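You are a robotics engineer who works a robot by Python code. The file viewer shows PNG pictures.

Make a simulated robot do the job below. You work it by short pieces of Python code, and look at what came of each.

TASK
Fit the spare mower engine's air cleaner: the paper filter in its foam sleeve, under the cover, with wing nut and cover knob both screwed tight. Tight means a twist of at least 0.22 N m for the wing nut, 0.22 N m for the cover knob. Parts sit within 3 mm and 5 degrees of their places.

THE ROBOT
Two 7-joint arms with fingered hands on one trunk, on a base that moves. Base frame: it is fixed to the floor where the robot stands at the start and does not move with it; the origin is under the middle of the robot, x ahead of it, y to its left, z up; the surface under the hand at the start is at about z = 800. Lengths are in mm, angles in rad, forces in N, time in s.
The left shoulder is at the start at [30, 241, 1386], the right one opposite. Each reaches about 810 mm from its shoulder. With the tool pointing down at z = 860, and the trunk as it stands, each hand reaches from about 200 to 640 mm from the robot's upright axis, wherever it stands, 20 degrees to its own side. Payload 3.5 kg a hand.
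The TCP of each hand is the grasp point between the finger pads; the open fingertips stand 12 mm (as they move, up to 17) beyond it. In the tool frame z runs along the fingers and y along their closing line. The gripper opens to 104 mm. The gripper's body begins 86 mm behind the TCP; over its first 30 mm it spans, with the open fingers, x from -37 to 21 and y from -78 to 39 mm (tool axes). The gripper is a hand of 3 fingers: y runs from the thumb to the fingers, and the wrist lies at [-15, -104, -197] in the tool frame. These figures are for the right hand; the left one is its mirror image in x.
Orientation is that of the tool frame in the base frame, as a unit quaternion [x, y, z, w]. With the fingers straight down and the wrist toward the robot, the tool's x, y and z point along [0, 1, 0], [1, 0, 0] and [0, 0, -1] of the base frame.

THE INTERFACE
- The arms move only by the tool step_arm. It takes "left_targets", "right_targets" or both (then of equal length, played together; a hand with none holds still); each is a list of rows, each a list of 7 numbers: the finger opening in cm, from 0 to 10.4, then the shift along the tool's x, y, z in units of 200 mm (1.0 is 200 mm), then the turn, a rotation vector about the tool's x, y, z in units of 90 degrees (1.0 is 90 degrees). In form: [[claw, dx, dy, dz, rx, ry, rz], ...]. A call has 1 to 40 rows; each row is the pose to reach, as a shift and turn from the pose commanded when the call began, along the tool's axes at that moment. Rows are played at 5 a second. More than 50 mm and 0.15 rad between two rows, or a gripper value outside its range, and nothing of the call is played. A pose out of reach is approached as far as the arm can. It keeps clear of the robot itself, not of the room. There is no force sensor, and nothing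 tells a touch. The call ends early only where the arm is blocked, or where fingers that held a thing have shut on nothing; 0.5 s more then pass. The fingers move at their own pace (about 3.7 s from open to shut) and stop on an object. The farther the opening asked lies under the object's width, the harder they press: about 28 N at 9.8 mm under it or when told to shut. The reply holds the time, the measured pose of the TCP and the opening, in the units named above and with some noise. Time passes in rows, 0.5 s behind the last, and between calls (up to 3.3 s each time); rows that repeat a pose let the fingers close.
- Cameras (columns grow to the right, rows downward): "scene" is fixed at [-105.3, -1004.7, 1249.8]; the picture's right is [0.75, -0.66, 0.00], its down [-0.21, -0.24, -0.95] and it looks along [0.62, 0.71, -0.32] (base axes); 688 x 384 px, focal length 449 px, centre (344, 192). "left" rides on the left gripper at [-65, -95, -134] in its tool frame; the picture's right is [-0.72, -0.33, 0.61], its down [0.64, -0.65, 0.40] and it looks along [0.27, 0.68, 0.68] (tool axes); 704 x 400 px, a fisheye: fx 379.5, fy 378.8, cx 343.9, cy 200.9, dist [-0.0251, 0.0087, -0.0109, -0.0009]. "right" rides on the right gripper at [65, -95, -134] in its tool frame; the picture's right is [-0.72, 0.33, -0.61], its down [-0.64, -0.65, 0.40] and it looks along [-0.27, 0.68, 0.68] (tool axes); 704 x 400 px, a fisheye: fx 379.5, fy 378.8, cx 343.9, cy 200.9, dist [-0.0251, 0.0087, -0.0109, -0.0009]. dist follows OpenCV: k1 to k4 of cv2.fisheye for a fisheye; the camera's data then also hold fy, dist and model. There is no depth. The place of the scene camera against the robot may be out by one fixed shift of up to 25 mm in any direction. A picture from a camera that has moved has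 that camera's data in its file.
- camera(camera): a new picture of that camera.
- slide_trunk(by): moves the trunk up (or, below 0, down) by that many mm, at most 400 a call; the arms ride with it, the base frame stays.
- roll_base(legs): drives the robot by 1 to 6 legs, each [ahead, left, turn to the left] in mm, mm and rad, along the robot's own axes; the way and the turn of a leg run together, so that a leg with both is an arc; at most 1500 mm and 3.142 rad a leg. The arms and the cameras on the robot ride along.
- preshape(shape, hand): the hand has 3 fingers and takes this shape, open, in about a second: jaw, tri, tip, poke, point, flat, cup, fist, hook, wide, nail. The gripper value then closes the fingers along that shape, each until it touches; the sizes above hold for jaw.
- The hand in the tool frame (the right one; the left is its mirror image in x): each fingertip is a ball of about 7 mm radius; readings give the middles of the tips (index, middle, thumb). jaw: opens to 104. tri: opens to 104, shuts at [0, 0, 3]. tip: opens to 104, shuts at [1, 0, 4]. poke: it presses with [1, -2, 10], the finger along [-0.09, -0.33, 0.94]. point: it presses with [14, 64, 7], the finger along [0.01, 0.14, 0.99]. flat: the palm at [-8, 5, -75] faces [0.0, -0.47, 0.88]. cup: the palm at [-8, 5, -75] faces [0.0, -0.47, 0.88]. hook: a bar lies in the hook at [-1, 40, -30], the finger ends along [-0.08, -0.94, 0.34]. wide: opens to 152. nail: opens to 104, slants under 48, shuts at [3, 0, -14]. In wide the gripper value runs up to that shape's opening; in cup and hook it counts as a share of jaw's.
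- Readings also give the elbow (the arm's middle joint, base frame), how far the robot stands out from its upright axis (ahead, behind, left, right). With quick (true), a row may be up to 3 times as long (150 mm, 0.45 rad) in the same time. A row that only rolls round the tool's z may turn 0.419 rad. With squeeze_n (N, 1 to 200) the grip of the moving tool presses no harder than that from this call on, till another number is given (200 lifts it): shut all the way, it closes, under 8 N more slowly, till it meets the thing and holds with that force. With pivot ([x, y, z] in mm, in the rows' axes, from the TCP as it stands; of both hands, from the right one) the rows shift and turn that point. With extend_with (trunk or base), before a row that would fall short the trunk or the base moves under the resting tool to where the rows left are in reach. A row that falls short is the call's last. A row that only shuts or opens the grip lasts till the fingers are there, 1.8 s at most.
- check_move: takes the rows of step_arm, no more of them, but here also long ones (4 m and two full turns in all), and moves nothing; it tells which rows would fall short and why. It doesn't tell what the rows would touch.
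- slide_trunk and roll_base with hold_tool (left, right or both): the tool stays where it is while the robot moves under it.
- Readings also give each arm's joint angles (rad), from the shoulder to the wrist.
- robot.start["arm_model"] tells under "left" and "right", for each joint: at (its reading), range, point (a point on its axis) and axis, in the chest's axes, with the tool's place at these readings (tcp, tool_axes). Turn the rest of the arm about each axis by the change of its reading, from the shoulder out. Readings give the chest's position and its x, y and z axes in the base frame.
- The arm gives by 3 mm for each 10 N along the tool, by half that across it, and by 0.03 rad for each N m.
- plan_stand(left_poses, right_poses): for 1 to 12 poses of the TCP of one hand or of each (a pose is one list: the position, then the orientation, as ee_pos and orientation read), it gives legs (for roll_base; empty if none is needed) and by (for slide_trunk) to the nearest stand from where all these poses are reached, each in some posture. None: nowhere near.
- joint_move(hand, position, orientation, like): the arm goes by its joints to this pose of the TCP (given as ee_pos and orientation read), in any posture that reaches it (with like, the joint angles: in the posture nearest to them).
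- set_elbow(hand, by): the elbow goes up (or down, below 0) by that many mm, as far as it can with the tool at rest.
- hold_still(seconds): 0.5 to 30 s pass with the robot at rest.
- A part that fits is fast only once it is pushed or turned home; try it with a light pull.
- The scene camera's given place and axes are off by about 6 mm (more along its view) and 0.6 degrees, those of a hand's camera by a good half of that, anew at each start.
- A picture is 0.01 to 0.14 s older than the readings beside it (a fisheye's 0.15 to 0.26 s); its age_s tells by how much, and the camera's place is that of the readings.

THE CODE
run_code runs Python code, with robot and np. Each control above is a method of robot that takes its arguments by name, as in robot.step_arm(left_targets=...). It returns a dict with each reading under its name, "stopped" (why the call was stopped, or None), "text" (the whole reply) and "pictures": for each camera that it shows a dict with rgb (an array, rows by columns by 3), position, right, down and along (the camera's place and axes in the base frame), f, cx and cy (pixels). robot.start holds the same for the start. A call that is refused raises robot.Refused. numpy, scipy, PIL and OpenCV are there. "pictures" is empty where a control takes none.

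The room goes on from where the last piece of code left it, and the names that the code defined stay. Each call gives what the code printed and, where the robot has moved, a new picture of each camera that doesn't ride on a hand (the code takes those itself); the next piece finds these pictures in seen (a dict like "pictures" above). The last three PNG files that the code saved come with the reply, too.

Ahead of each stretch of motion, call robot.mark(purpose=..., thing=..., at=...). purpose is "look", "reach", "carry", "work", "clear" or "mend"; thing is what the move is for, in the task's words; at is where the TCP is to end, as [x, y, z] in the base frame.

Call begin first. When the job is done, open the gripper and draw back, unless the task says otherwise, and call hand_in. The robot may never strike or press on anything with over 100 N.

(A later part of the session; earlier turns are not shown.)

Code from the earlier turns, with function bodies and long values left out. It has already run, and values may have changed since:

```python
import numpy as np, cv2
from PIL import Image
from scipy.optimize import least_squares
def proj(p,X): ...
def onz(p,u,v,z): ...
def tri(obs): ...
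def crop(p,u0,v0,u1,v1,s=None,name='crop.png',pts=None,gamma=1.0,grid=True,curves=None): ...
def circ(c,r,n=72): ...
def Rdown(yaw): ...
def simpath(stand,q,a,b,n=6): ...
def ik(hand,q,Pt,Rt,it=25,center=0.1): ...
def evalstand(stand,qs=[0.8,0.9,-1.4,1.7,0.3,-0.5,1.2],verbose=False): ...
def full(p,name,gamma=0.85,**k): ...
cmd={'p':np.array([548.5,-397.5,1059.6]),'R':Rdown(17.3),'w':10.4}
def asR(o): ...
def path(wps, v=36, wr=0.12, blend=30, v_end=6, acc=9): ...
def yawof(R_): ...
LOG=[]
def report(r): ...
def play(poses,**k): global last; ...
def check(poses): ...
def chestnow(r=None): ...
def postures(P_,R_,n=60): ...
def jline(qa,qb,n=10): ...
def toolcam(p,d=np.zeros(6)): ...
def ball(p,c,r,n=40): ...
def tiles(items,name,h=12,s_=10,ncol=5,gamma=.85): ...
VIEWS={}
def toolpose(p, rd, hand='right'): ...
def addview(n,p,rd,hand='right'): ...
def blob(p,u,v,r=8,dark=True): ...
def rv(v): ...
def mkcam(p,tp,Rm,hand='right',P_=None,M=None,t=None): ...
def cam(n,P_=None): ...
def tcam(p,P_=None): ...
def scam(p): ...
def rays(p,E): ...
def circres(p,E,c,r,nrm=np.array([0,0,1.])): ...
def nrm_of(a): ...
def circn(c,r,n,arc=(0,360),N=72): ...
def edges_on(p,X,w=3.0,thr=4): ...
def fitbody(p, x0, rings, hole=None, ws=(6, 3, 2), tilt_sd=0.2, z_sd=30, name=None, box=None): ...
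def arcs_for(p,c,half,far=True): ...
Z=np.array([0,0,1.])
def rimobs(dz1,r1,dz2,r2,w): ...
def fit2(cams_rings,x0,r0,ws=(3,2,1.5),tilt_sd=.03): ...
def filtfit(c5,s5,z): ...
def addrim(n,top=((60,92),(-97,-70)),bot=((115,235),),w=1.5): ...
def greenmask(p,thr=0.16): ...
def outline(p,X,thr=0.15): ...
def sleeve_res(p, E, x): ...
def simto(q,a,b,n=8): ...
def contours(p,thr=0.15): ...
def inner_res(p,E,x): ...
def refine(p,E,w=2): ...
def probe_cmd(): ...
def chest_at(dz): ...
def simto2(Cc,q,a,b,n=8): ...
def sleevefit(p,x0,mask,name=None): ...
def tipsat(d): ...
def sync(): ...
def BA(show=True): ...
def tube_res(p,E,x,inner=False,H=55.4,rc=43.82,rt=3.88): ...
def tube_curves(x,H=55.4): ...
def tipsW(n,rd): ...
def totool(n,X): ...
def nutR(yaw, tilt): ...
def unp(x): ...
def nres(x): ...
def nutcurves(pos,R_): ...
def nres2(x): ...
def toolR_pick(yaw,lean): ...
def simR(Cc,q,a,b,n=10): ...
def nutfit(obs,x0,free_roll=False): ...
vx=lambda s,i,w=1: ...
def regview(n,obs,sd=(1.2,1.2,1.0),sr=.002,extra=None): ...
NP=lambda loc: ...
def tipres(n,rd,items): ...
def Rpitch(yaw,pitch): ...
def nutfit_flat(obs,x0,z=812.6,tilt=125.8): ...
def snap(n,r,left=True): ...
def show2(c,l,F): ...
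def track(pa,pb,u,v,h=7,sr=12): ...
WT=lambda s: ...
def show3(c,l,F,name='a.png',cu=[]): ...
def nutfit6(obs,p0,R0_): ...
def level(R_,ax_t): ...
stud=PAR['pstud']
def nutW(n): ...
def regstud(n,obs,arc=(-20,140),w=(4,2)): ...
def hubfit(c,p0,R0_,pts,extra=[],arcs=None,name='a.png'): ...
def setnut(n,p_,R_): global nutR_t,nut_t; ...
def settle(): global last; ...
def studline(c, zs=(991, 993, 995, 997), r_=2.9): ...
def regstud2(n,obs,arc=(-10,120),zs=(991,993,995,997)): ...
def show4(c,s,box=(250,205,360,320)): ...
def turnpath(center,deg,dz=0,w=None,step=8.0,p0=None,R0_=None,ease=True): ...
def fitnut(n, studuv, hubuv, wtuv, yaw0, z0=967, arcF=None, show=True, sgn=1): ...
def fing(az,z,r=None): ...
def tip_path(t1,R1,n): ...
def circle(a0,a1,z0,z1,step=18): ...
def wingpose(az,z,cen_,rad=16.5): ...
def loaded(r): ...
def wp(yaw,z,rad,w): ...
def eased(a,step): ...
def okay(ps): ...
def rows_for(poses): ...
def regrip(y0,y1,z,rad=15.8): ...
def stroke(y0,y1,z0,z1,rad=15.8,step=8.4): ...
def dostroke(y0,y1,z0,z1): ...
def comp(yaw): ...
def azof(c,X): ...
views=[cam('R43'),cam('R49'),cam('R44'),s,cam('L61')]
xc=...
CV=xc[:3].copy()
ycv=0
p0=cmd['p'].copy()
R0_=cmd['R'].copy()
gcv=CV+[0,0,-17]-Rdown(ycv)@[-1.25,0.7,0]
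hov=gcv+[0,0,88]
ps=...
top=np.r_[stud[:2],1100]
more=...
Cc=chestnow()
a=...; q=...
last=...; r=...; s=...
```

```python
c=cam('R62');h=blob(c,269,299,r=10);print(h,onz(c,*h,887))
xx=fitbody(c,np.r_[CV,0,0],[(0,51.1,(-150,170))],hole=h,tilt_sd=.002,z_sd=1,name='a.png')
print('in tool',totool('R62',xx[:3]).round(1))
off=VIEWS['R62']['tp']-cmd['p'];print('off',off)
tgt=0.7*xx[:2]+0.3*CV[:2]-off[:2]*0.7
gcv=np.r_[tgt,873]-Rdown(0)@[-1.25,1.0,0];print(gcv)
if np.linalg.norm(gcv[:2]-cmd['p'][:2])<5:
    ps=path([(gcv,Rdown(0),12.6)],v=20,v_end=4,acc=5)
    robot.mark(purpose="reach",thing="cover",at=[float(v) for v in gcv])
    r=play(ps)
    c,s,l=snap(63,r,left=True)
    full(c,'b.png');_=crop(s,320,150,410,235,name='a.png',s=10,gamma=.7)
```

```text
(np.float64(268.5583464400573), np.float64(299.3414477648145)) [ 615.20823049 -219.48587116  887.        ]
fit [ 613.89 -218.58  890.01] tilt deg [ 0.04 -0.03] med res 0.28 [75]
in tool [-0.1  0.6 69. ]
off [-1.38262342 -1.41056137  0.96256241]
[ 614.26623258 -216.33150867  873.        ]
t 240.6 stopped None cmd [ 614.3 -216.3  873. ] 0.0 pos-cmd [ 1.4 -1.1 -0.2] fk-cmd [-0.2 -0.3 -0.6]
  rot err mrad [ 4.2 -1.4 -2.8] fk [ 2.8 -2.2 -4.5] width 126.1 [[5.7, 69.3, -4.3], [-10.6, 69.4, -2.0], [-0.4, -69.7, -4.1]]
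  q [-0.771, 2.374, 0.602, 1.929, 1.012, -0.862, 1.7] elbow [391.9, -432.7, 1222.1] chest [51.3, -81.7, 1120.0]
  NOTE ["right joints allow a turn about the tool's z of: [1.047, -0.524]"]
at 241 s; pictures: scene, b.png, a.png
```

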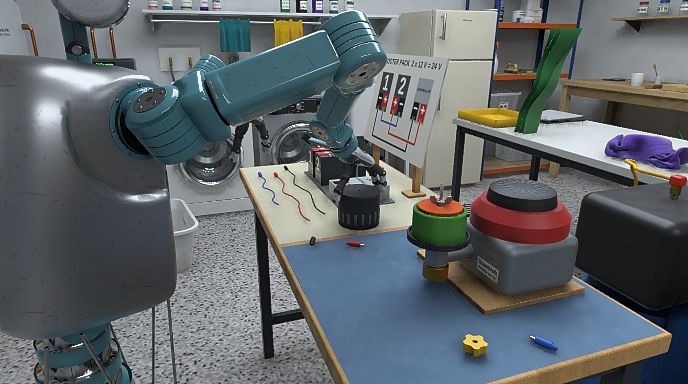

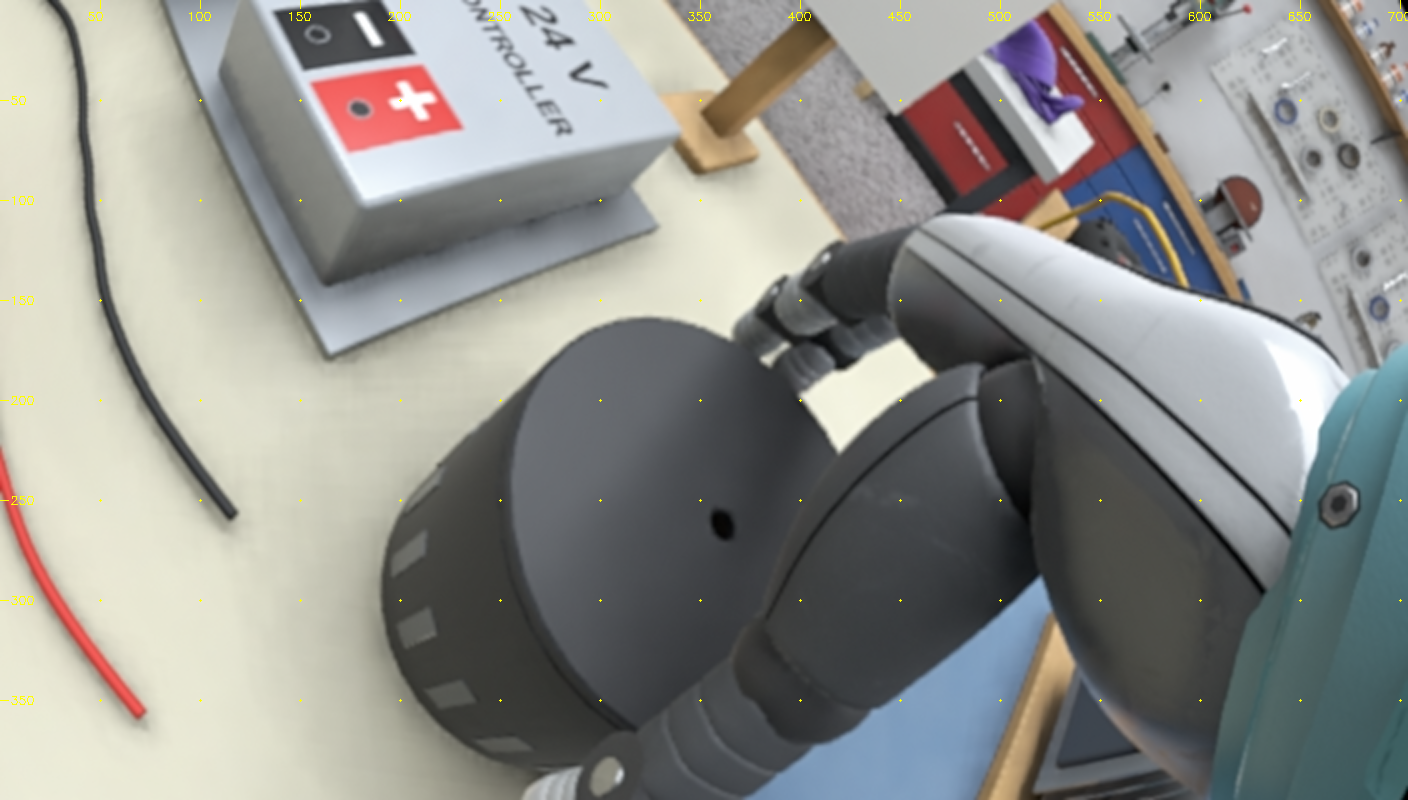

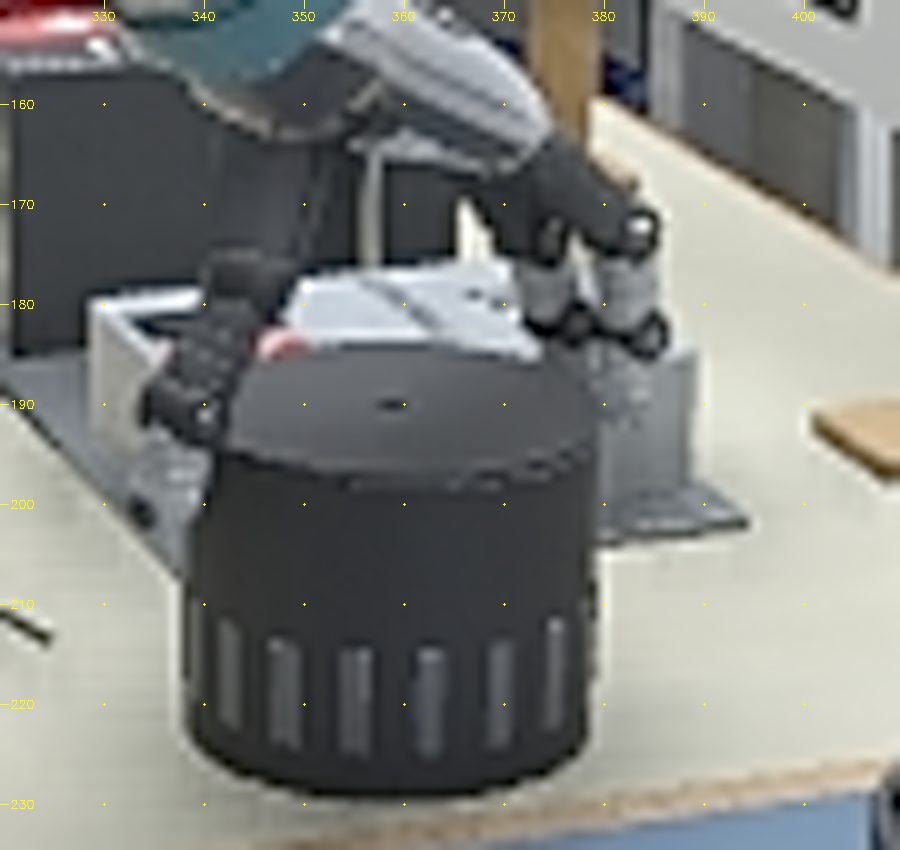

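```python
g2=gcv+[-0.8,0,1.5]
r=play([(g2,Rdown(0),10.6),(g2,Rdown(0),8.5),(g2,Rdown(0),8.5)],squeeze_n=16)
c,s,l=snap(64,r,left=True)
h=blob(c,360,262,r=12);print(h)
xx=fitbody(c,np.r_[CV,0,0],[(0,51.3,(-20,170)),(-86.2,51,(90,180))],hole=h,name='a.png');print('in tool',totool('R64',xx[:3]).round(1))
full(c,'b.png')
```

```text
t 241.9 stopped None cmd [ 613.5 -216.3  874.5] 0.0 pos-cmd [0.5 0.2 1.7] fk-cmd [0.5 0.5 1.4]
  rot err mrad [ 5.7 -2.8 -2.8] fk [ 3.1 -5.8 -4.5] width 98.4 [[5.9, 57.8, 3.0], [-11.6, 57.7, 4.4], [-0.3, -57.0, 2.1]]
  q [-0.764, 2.374, 0.604, 1.932, 1.016, -0.866, 1.698] elbow [389.4, -434.1, 1224.4] chest [51.0, -81.6, 1120.1]
  NOTE ["right joints allow a turn about the tool's z of: [1.047, -0.524]"]
(np.float64(360.9296787913086), np.float64(264.6389360498019))
fit [ 615.18 -219.74  889.9 ] tilt deg [ 0.24 -0.27] med res 0.24 [43, 22]
in tool [ -3.6   1.4 -14.1]
at 242 s; pictures: scene, a.png, b.png
```

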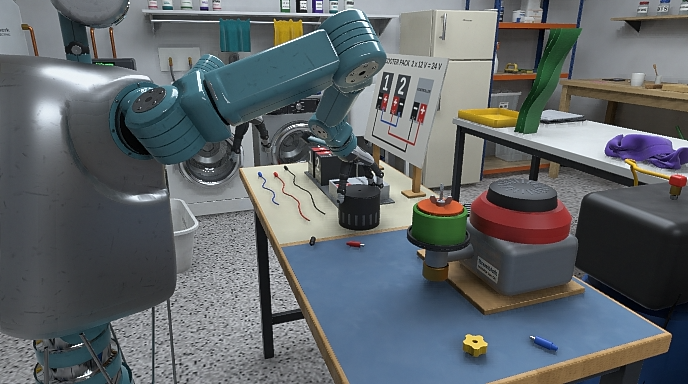

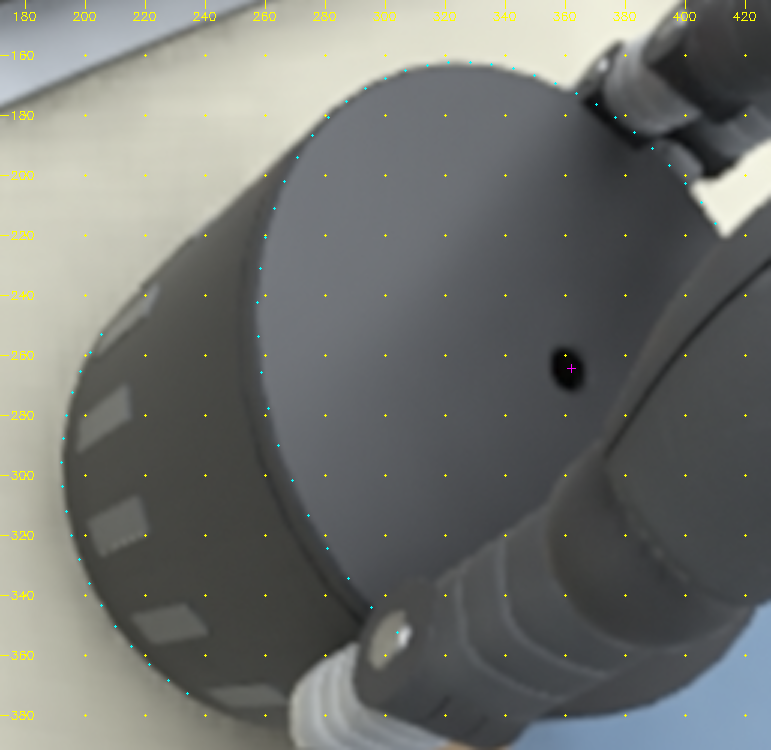

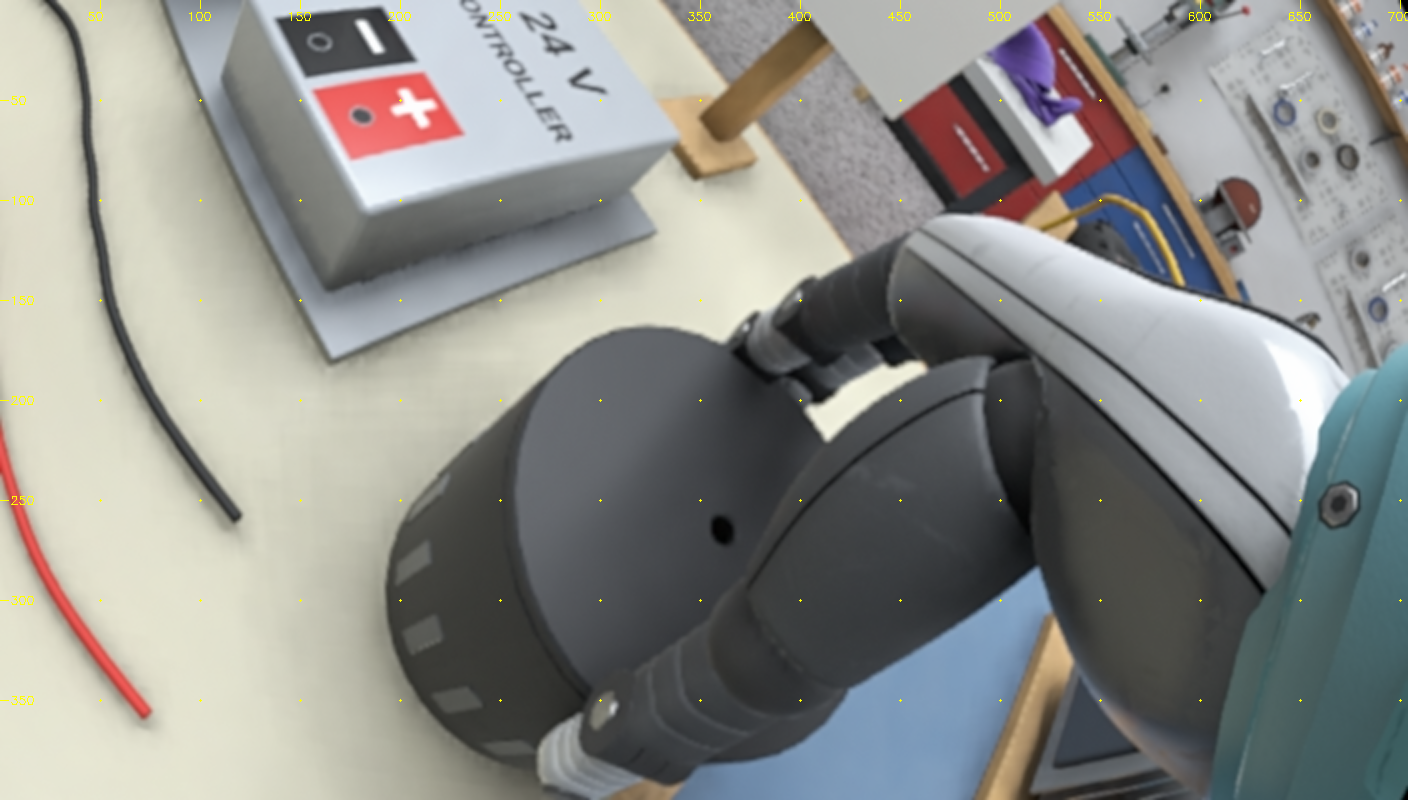

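```python
ref64=xx.copy();h64=h
robot.mark(purpose="carry",thing="cover",at=[float(stud[0]),float(stud[1]+3),978.0])
r=play(path([(g2+[0,0,40],Rdown(0),8.5)],v=14,v_end=4,acc=4))
c,s,l=snap(65,r,left=True)
h=blob(c,360,264,r=12);print(h)
xx=fitbody(c,ref64+[0,0,39,0,0],[(0,51.3,(-20,170)),(-86.2,51,(90,180))],hole=h,name='a.png');print('in tool',totool('R65',xx[:3]).round(1))
_=crop(s,320,130,410,235,name='b.png',s=8,gamma=.7)
```

```text
t 243.2 stopped None cmd [ 613.5 -216.3  914.5] 0.0 pos-cmd [ 0.1 -1.1  0. ] fk-cmd [0.2 0.2 0.2]
  rot err mrad [ 5.7  0.  -2.8] fk [ 1.8 -1.9 -1. ] width 98.4 [[5.9, 57.8, 3.0], [-11.6, 57.7, 4.4], [-0.3, -57.0, 2.1]]
  q [-0.658, 2.363, 0.609, 1.943, 1.147, -0.892, 1.588] elbow [377.9, -441.1, 1242.3] chest [51.4, -81.6, 1120.0]
  NOTE ["right joints allow a turn about the tool's z of: [1.222, -0.524]"]
(np.float64(360.1916107772131), np.float64(265.9295837538066))
fit [ 614.63 -221.6   927.64] tilt deg [0.06 0.07] med res 0.22 [44, 22]
in tool [ -4.1   1.4 -13.1]
at 243 s; pictures: scene, a.png, b.png
```

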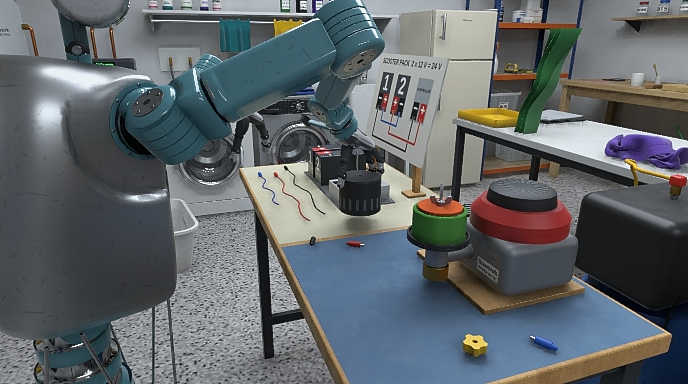

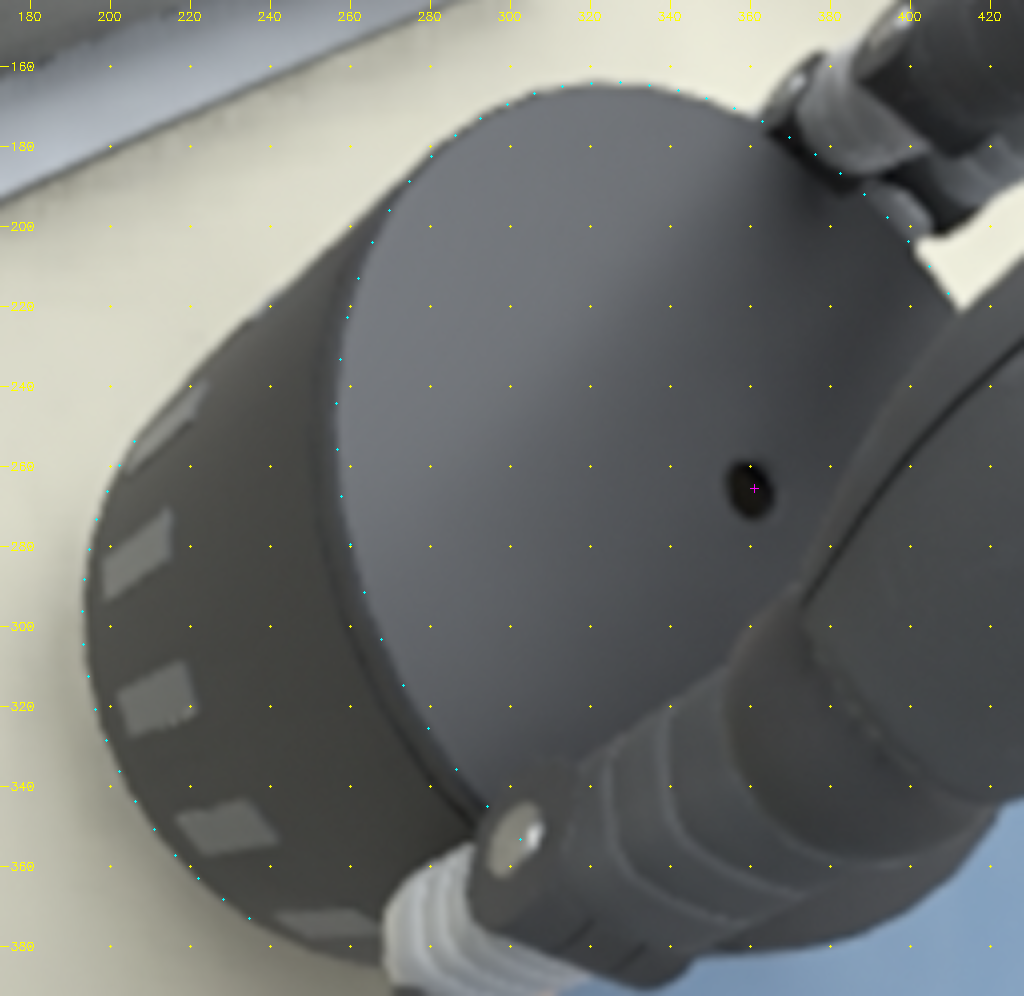

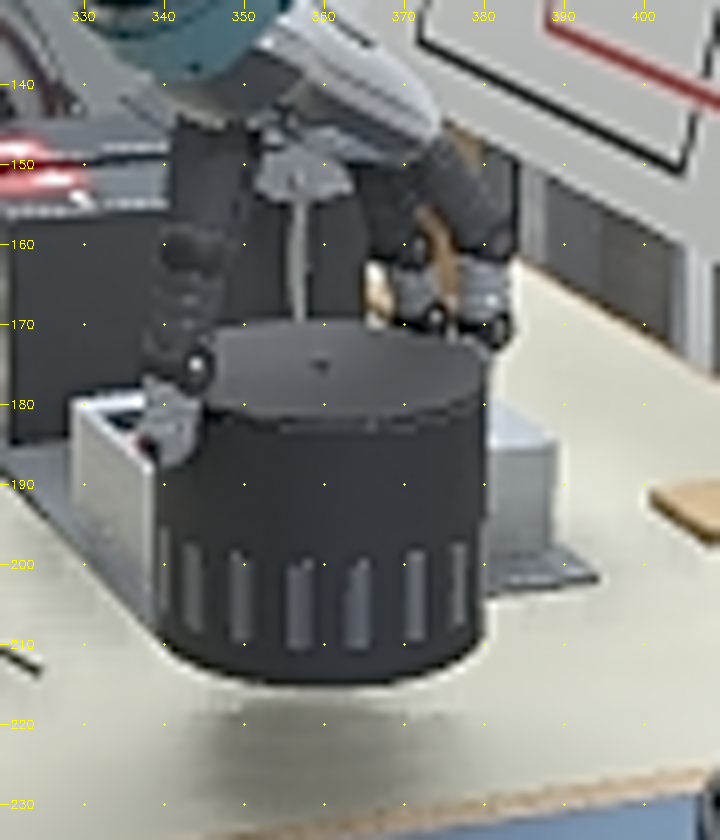

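```python
T=np.array([519.5,-530.2,0])
ps=path([(cmd['p']+[-20,-60,150],Rdown(0),8.5),(T+[24,85,1104],Rdown(0),8.5),(T+[0,0,1104],Rdown(0),8.5),(T+[0,0,1044],Rdown(0),8.5)],v=30,blend=25,v_end=4,acc=4)
print(len(ps));print(np.array([p for p,_,_ in ps]).round())
if okay(ps):
    r=play(ps);r=settle()
    c,s,l=snap(66,r,left=False)
    full(c,'b.png');_=crop(s,390,95,500,260,name='a.png',s=6,gamma=.7)
```

```text
23
[[ 613. -218.  920.]
 [ 612. -222.  928.]
 [ 610. -227.  940.]
 [ 608. -233.  956.]
 [ 605. -240.  974.]
 [ 603. -249.  996.]
 [ 599. -259. 1022.]
 [ 596. -270. 1048.]
 [ 590. -288. 1066.]
 [ 582. -314. 1073.]
 [ 574. -341. 1080.]
 [ 567. -367. 1086.]
 [ 559. -394. 1092.]
 [ 551. -421. 1098.]
 [ 543. -448. 1103.]
 [ 535. -476. 1104.]
 [ 527. -502. 1104.]
 [ 522. -522. 1100.]
 [ 520. -529. 1088.]
 [ 520. -530. 1072.]
 [ 520. -530. 1059.]
 [ 520. -530. 1050.]
 [ 520. -530. 1044.]]
t 244.4 stopped stopped in row 4 (right hand): the held thing left the tool; the commanded pose is now the measured one cmd [ 519.5 -530.2 1044. ] 0.0 pos-cmd [ 89.  299.  -96.6] fk-cmd [ 89.7 300.5 -95.7]
  rot err mrad [ 4.2 -1.4 -2.8] fk [ 2.5 -3.4 -2.7] width 86.1 [[6.0, 50.2, 3.8], [-11.6, 48.4, 2.9], [0.0, -48.8, 4.3]]
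  q [-0.562, 2.3, 0.618, 1.97, 1.23, -0.941, 1.48] elbow [361.8, -461.6, 1252.5] chest [51.3, -81.6, 1120.3]
  NOTE ["right joints allow a turn about the tool's z of: [1.396, -2.443]", 'stopped in row 4 (right hand): the held thing left the tool; the commanded pose is now the measured one']
t 244.9 stopped None cmd [ 519.5 -530.2 1044. ] 0.0 pos-cmd [ 88.9 299.  -96.6] fk-cmd [ 89.4 300.5 -95.9]
  rot err mrad [ 4.2 -1.4 -2.8] fk [ 3.3 -1.8 -3.5] width 83.7 [[6.0, 50.2, 3.8], [-11.6, 48.4, 2.9], [0.2, -50.1, 3.2]]
  q [-0.562, 2.3, 0.618, 1.97, 1.232, -0.941, 1.48] elbow [361.8, -461.6, 1252.5] chest [51.3, -81.6, 1120.3]
at 245 s; pictures: scene, b.png, a.png
```

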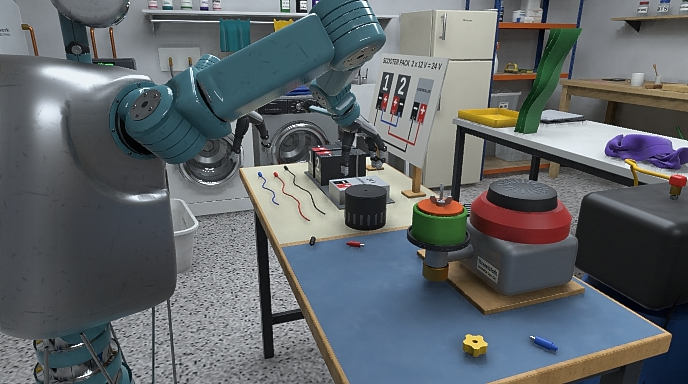

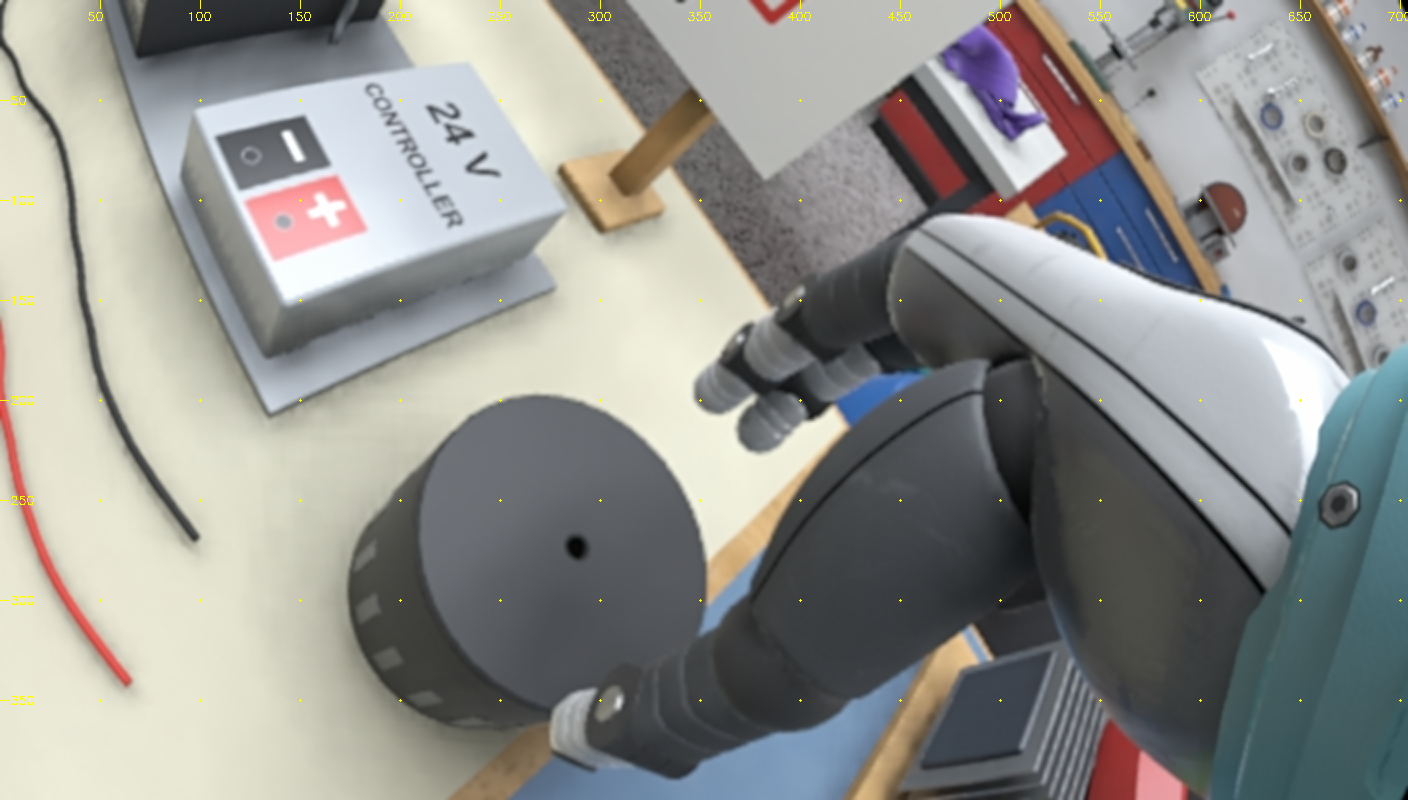

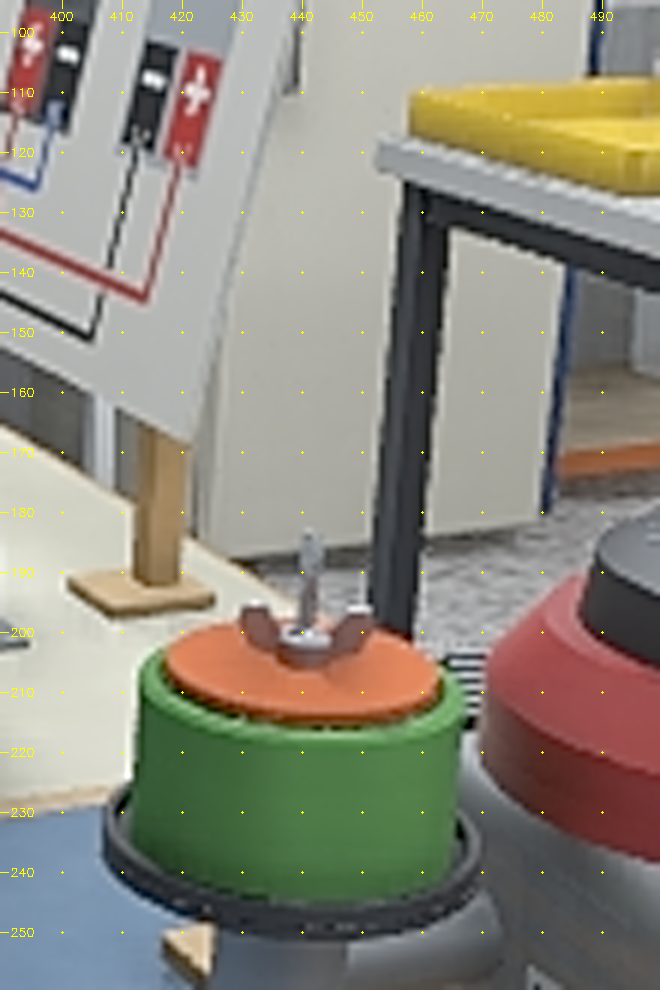

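```python
sync();cmd['w']=8.5
for cm,r_ in LOG[:14]: print(r_['time_s'],cm['p'].round(),cm['w'],r_['right_shape'],r_['right_width'],r_['right_fingertips'])
o=[crop(cam(n),540,0,700,130,name=None,gamma=.55,s=4) for n in ('L63','L64')]
o2=[crop(cam(n),230,290,390,400,name=None,gamma=.55,s=4) for n in ('R64','R65')]
Image.fromarray(np.vstack([np.hstack(o),np.hstack(o2)])).save('a.png')
print(robot.start.keys())
```

```text
sync dp [ 89.66 300.37 -96.35] drot mrad [ 3.1 -3.  -3. ]
6.9 [ 401. -457.  900.] 10.4 jaw 103.7 [[6.1, 57.7, 2.6], [-10.8, 59.6, 3.9], [0.3, -58.8, 1.7]]
9.2 [ 401. -457.  847.] 6.5 jaw 71.2 [[5.9, 43.4, 4.1], [-11.2, 43.9, 4.2], [-0.2, -42.8, 3.7]]
12.1 [ 518. -536. 1058.] 6.5 jaw 71.1 [[5.9, 43.4, 4.1], [-11.0, 42.9, 3.6], [-0.2, -42.8, 3.7]]
14.1 [ 518. -537.  997.] 6.5 jaw 71.1 [[5.9, 43.4, 4.1], [-11.0, 42.9, 3.6], [0.4, -43.2, 2.9]]
15.7 [ 518. -535.  974.] 6.5 jaw 71.1 [[5.9, 43.4, 4.1], [-11.0, 42.9, 3.6], [0.4, -43.2, 2.9]]
17.6 [ 519. -535.  944.] 6.5 jaw 71.4 [[5.9, 43.4, 4.1], [-11.0, 42.9, 3.6], [0.0, -43.0, 3.5]]
22.2 [ 728. -345.  890.] 12.0 wide 120.6 [[5.4, 66.5, -2.2], [-10.9, 66.8, -0.9], [-0.1, -67.3, -2.6]]
23.4 [ 729. -346.  846.] 8.6 wide 108.8 [[6.0, 58.5, 3.5], [-11.8, 60.2, 2.9], [0.4, -57.9, 1.6]]
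27.4 [ 729. -348.  846.] 8.6 wide 94.3 [[5.8, 53.7, 4.3], [-11.3, 53.2, 4.0], [-0.2, -53.2, 2.5]]
31.1 [ 520. -535. 1010.] 8.0 wide 93.5 [[5.8, 52.4, 4.0], [-10.4, 52.3, 3.2], [-0.2, -53.2, 2.5]]
32.4 [ 518. -534.  997.] 8.0 wide 94.0 [[5.2, 53.6, 4.5], [-10.4, 52.3, 3.2], [-0.2, -53.2, 2.5]]
34.7 [ 518. -534.  945.] 8.0 wide 95.0 [[5.6, 52.7, 6.8], [-11.0, 52.0, 5.0], [-1.4, -54.4, 3.7]]
36.1 [ 518. -534.  945.] 11.4 wide 113.7 [[6.0, 65.0, 0.3], [-11.5, 64.4, 1.3], [-0.1, -64.6, -1.0]]
39.9 [ 489. -140.  840.] 3.4 wide 32.7 [[5.7, 24.8, 4.3], [-11.5, 24.2, 4.2], [-0.4, -25.2, 3.7]]
dict_keys(['stopped', 'text', 'time_s', 'left_ee_pos', 'left_orientation', 'left_width', 'left_shape', 'left_fingertips', 'left_joint angles', 'left_elbow', 'right_ee_pos', 'right_orientation', 'right_width', 'right_shape', 'right_fingertips', 'right_joint angles', 'right_elbow', 'trunk travel left (down, up)', 'robot x, y, heading', 'stands out', 'chest position', 'chest axes', 'pictures', 'arm_model'])
at 245 s; pictures: scene, a.png
```

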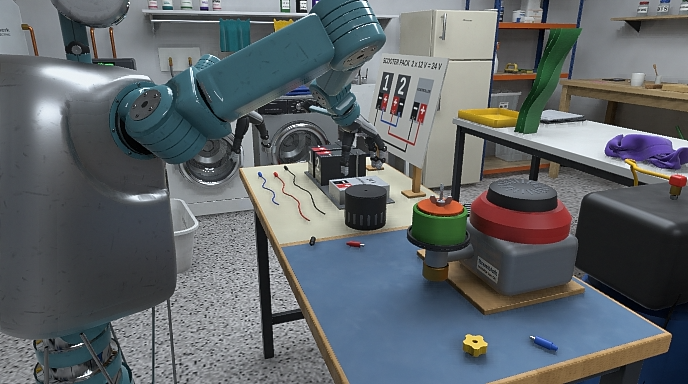

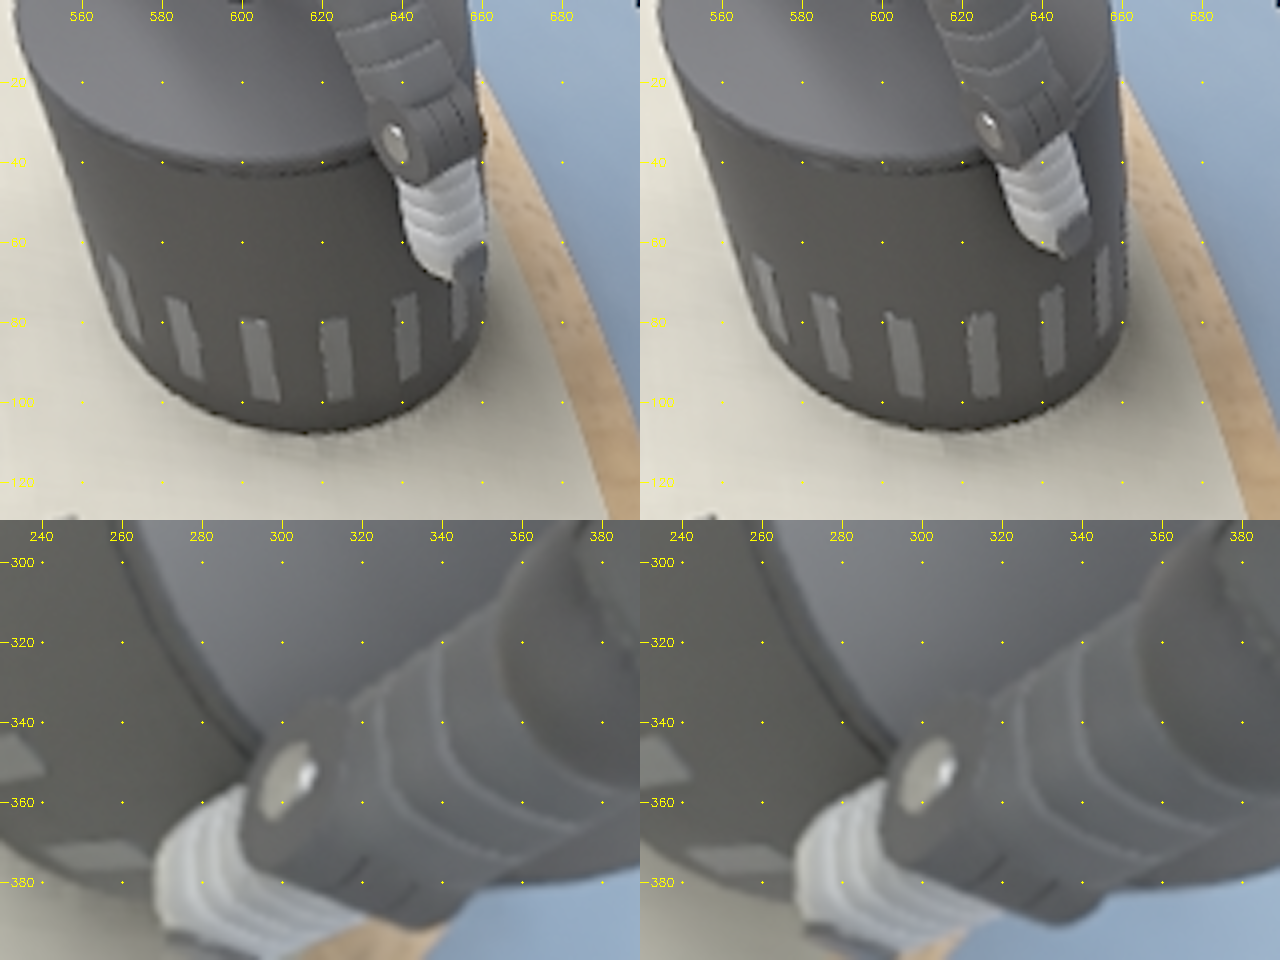

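```python
try:
    X=tri([(cam('L64'),626.7,31),(cam('R64'),301,353.8)])
except Exception as e:
    print(e);X=tri([(cam('L64'),(626.7,31)),(cam('R64'),(301,353.8))])
print(X)
X=X[0] if isinstance(X,tuple) else X
print('rivet in tool',totool('R64',X).round(1))
V=VIEWS['R64'];W=lambda t:V['tp']+np.array(t)@V['R'].T
def sph(c_,X,r_):
    d=X-c_['position'];d/=np.linalg.norm(d);a=np.cross(d,Z);a/=np.linalg.norm(a);b=np.cross(d,a);t=np.linspace(0,6.283,30)[:,None];return X+r_*(np.cos(t)*a+np.sin(t)*b)
a=crop(cam('L64'),590,0,670,80,name=None,gamma=.55,s=8,curves=[proj(cam('L64'),sph(cam('L64'),W([-.3,-57,2.1]),7)),proj(cam('L64'),circ(CV,51.2,90))])
b=crop(cam('R64'),250,320,330,400,name=None,gamma=.55,s=8,curves=[proj(cam('R64'),sph(cam('R64'),W([-.3,-57,2.1]),7)),proj(cam('R64'),circ(CV,51.2,90))])
Image.fromarray(np.hstack([a,b])).save('a.png')
_=crop(s,320,105,410,235,name='b.png',s=8,gamma=.6)
```

```text
(array([ 561.01784262, -206.82571638,  896.48209272]), [array([ 0.1, -0.1]), array([-0.2, -0.1])])
rivet in tool [  9.2 -52.7 -20.9]
at 245 s; pictures: a.png, b.png
```

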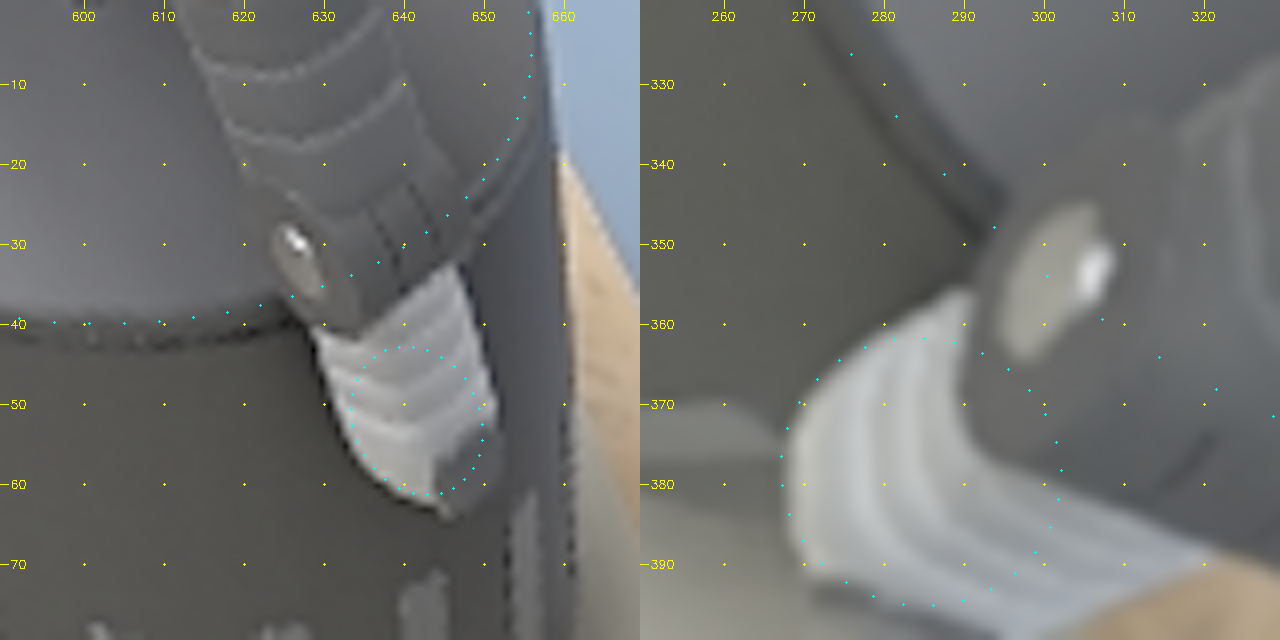

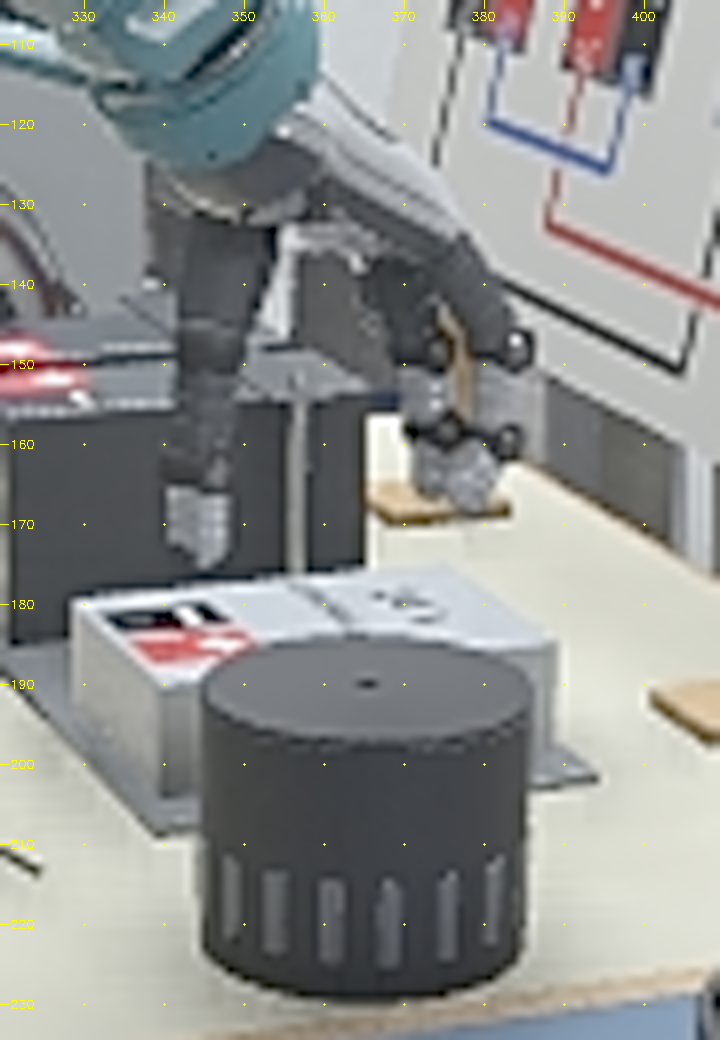

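```python
print([(k,VIEWS[k]['tp'].round().tolist()) for k in VIEWS if k[0]=='R'][:16])
ks=[k for k in VIEWS if k[0]=='R'][:12]+['R47','R63','R64','R66']
o=[]
for k in ks:
    im=crop(cam(k),250,230,420,400,name=None,gamma=.55,s=2);cv2.putText(im,k,(200,50),0,.8,(0,255,255),2);o.append(im)
Image.fromarray(np.vstack([np.hstack(o[i:i+4]) for i in range(0,16,4)])).save('a.png')
X,_e=tri([(cam('L63'),638,34.5),(cam('R63'),303,388)]);print(_e,'rivet in tool at 126',totool('R63',X).round(1))
```

```text
[('R0', [347.0, -450.0, 1220.0]), ('R1', [548.0, -397.0, 1220.0]), ('R2', [549.0, -398.0, 1059.0]), ('R3', [403.0, -456.0, 900.0]), ('R4', [403.0, -457.0, 847.0]), ('R5', [520.0, -533.0, 1057.0]), ('R6', [520.0, -537.0, 998.0]), ('R7', [521.0, -537.0, 974.0]), ('R8', [521.0, -535.0, 947.0]), ('R9', [521.0, -535.0, 944.0]), ('R10', [728.0, -346.0, 891.0]), ('R11', [729.0, -347.0, 868.0]), ('R12', [729.0, -347.0, 868.0]), ('R13', [728.0, -347.0, 847.0]), ('R14', [521.0, -535.0, 1011.0]), ('R15', [519.0, -534.0, 997.0])]
[array([ 0.4, -0.4]), array([-1.3, -0.7])] rivet in tool at 126 [  8.  -65.8 -29.1]
at 245 s; pictures: a.png
```

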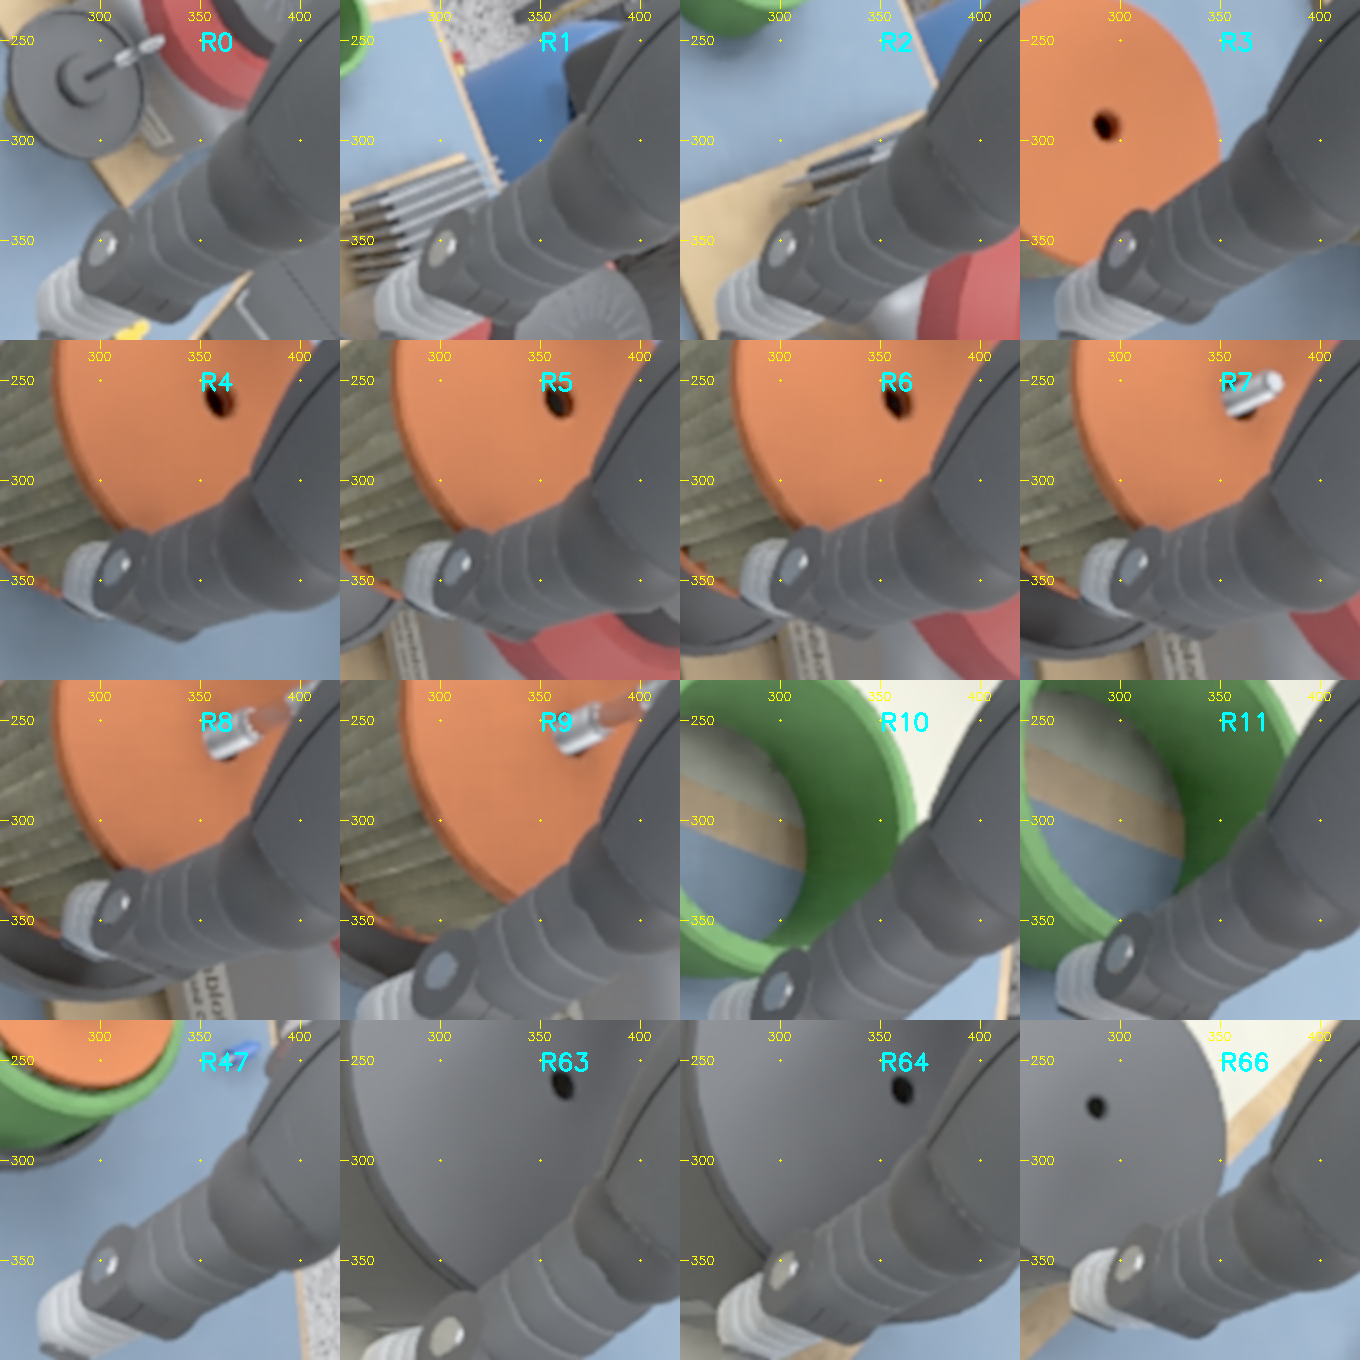

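```python
c=cam('R66');h=blob(c,288,273,r=10);Xh=onz(c,*h,887);print(h,Xh)
hs=blob(s,365.5,190,r=4);print(tri([(c,*h),(s,*hs)]))
def Rp(yaw,th): return Rdown(yaw)@rv(np.array([-np.radians(th),0,0]))
Rg=Rp(0,16);print(Rg.round(3))
assert Rg[2,1]>0.2 and Rg[0,2]>0.2
CV=Xh.copy()
gcv=CV+[-1.4,2.0,-25.5]-np.array([0.6,-1.0,0])
ps=path([(gcv+[0,0,72],Rg,12.8)],v=8,wr=.055,v_end=4)
sv=dict(cmd);cmd.update(p=ps[-1][0],R=Rg,w=12.8);ps+=path([(gcv,Rg,12.8)],v=18,v_end=4,acc=5);cmd.update(sv)
top=np.r_[stud[:2],1090]
more=[(gcv+[0,0,40],Rg,9)]+[((gcv+[0,0,40])*(1-t)+(top+[24,85,0])*t,Rg,9) for t in (.2,.4,.6,.8,1)]+[(top-[0,0,z],Rg,9) for z in (0,40,80,130)]
print(len(ps),gcv)
if okay(ps+more):
    robot.mark(purpose="mend",thing="cover",at=[float(v) for v in gcv])
    r=play(ps,squeeze_n=200)
    c,s,l=snap(67,r,left=True)
    full(c,'b.png');_=crop(s,320,150,410,235,name='a.png',s=10,gamma=.7)
```

```text
(np.float64(287.9700091626254), np.float64(273.26978344916984)) [ 628.102559   -230.59498476  887.        ]
(array([ 626.66583422, -229.78388791,  888.38947726]), [array([-0.8,  0.4]), array([ 0.2, -0.1])])
[[ 0.     0.961  0.276]
 [ 1.     0.     0.   ]
 [ 0.     0.276 -0.961]]
13 [ 626.102559   -227.59498476  861.5       ]
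t 247.8 stopped None cmd [ 626.1 -227.6  861.5] 0.0 pos-cmd [ 0.4 -0.5  0.1] fk-cmd [0.4 1.2 0.7]
  rot err mrad [ 1.8 -0.3 -2.6] fk [ 3.1 -0.4 -1.6] width 128.6 [[6.4, 69.7, -5.4], [-11.5, 71.3, -3.2], [-0.6, -71.0, -4.5]]
  q [-0.887, 2.3, 0.611, 2.056, 0.469, -1.04, 2.039] elbow [396.1, -448.7, 1191.7] chest [51.3, -81.6, 1120.3]
  NOTE ["right joints allow a turn about the tool's z of: [1.222, -2.793]"]
at 248 s; pictures: scene, b.png, a.png
```

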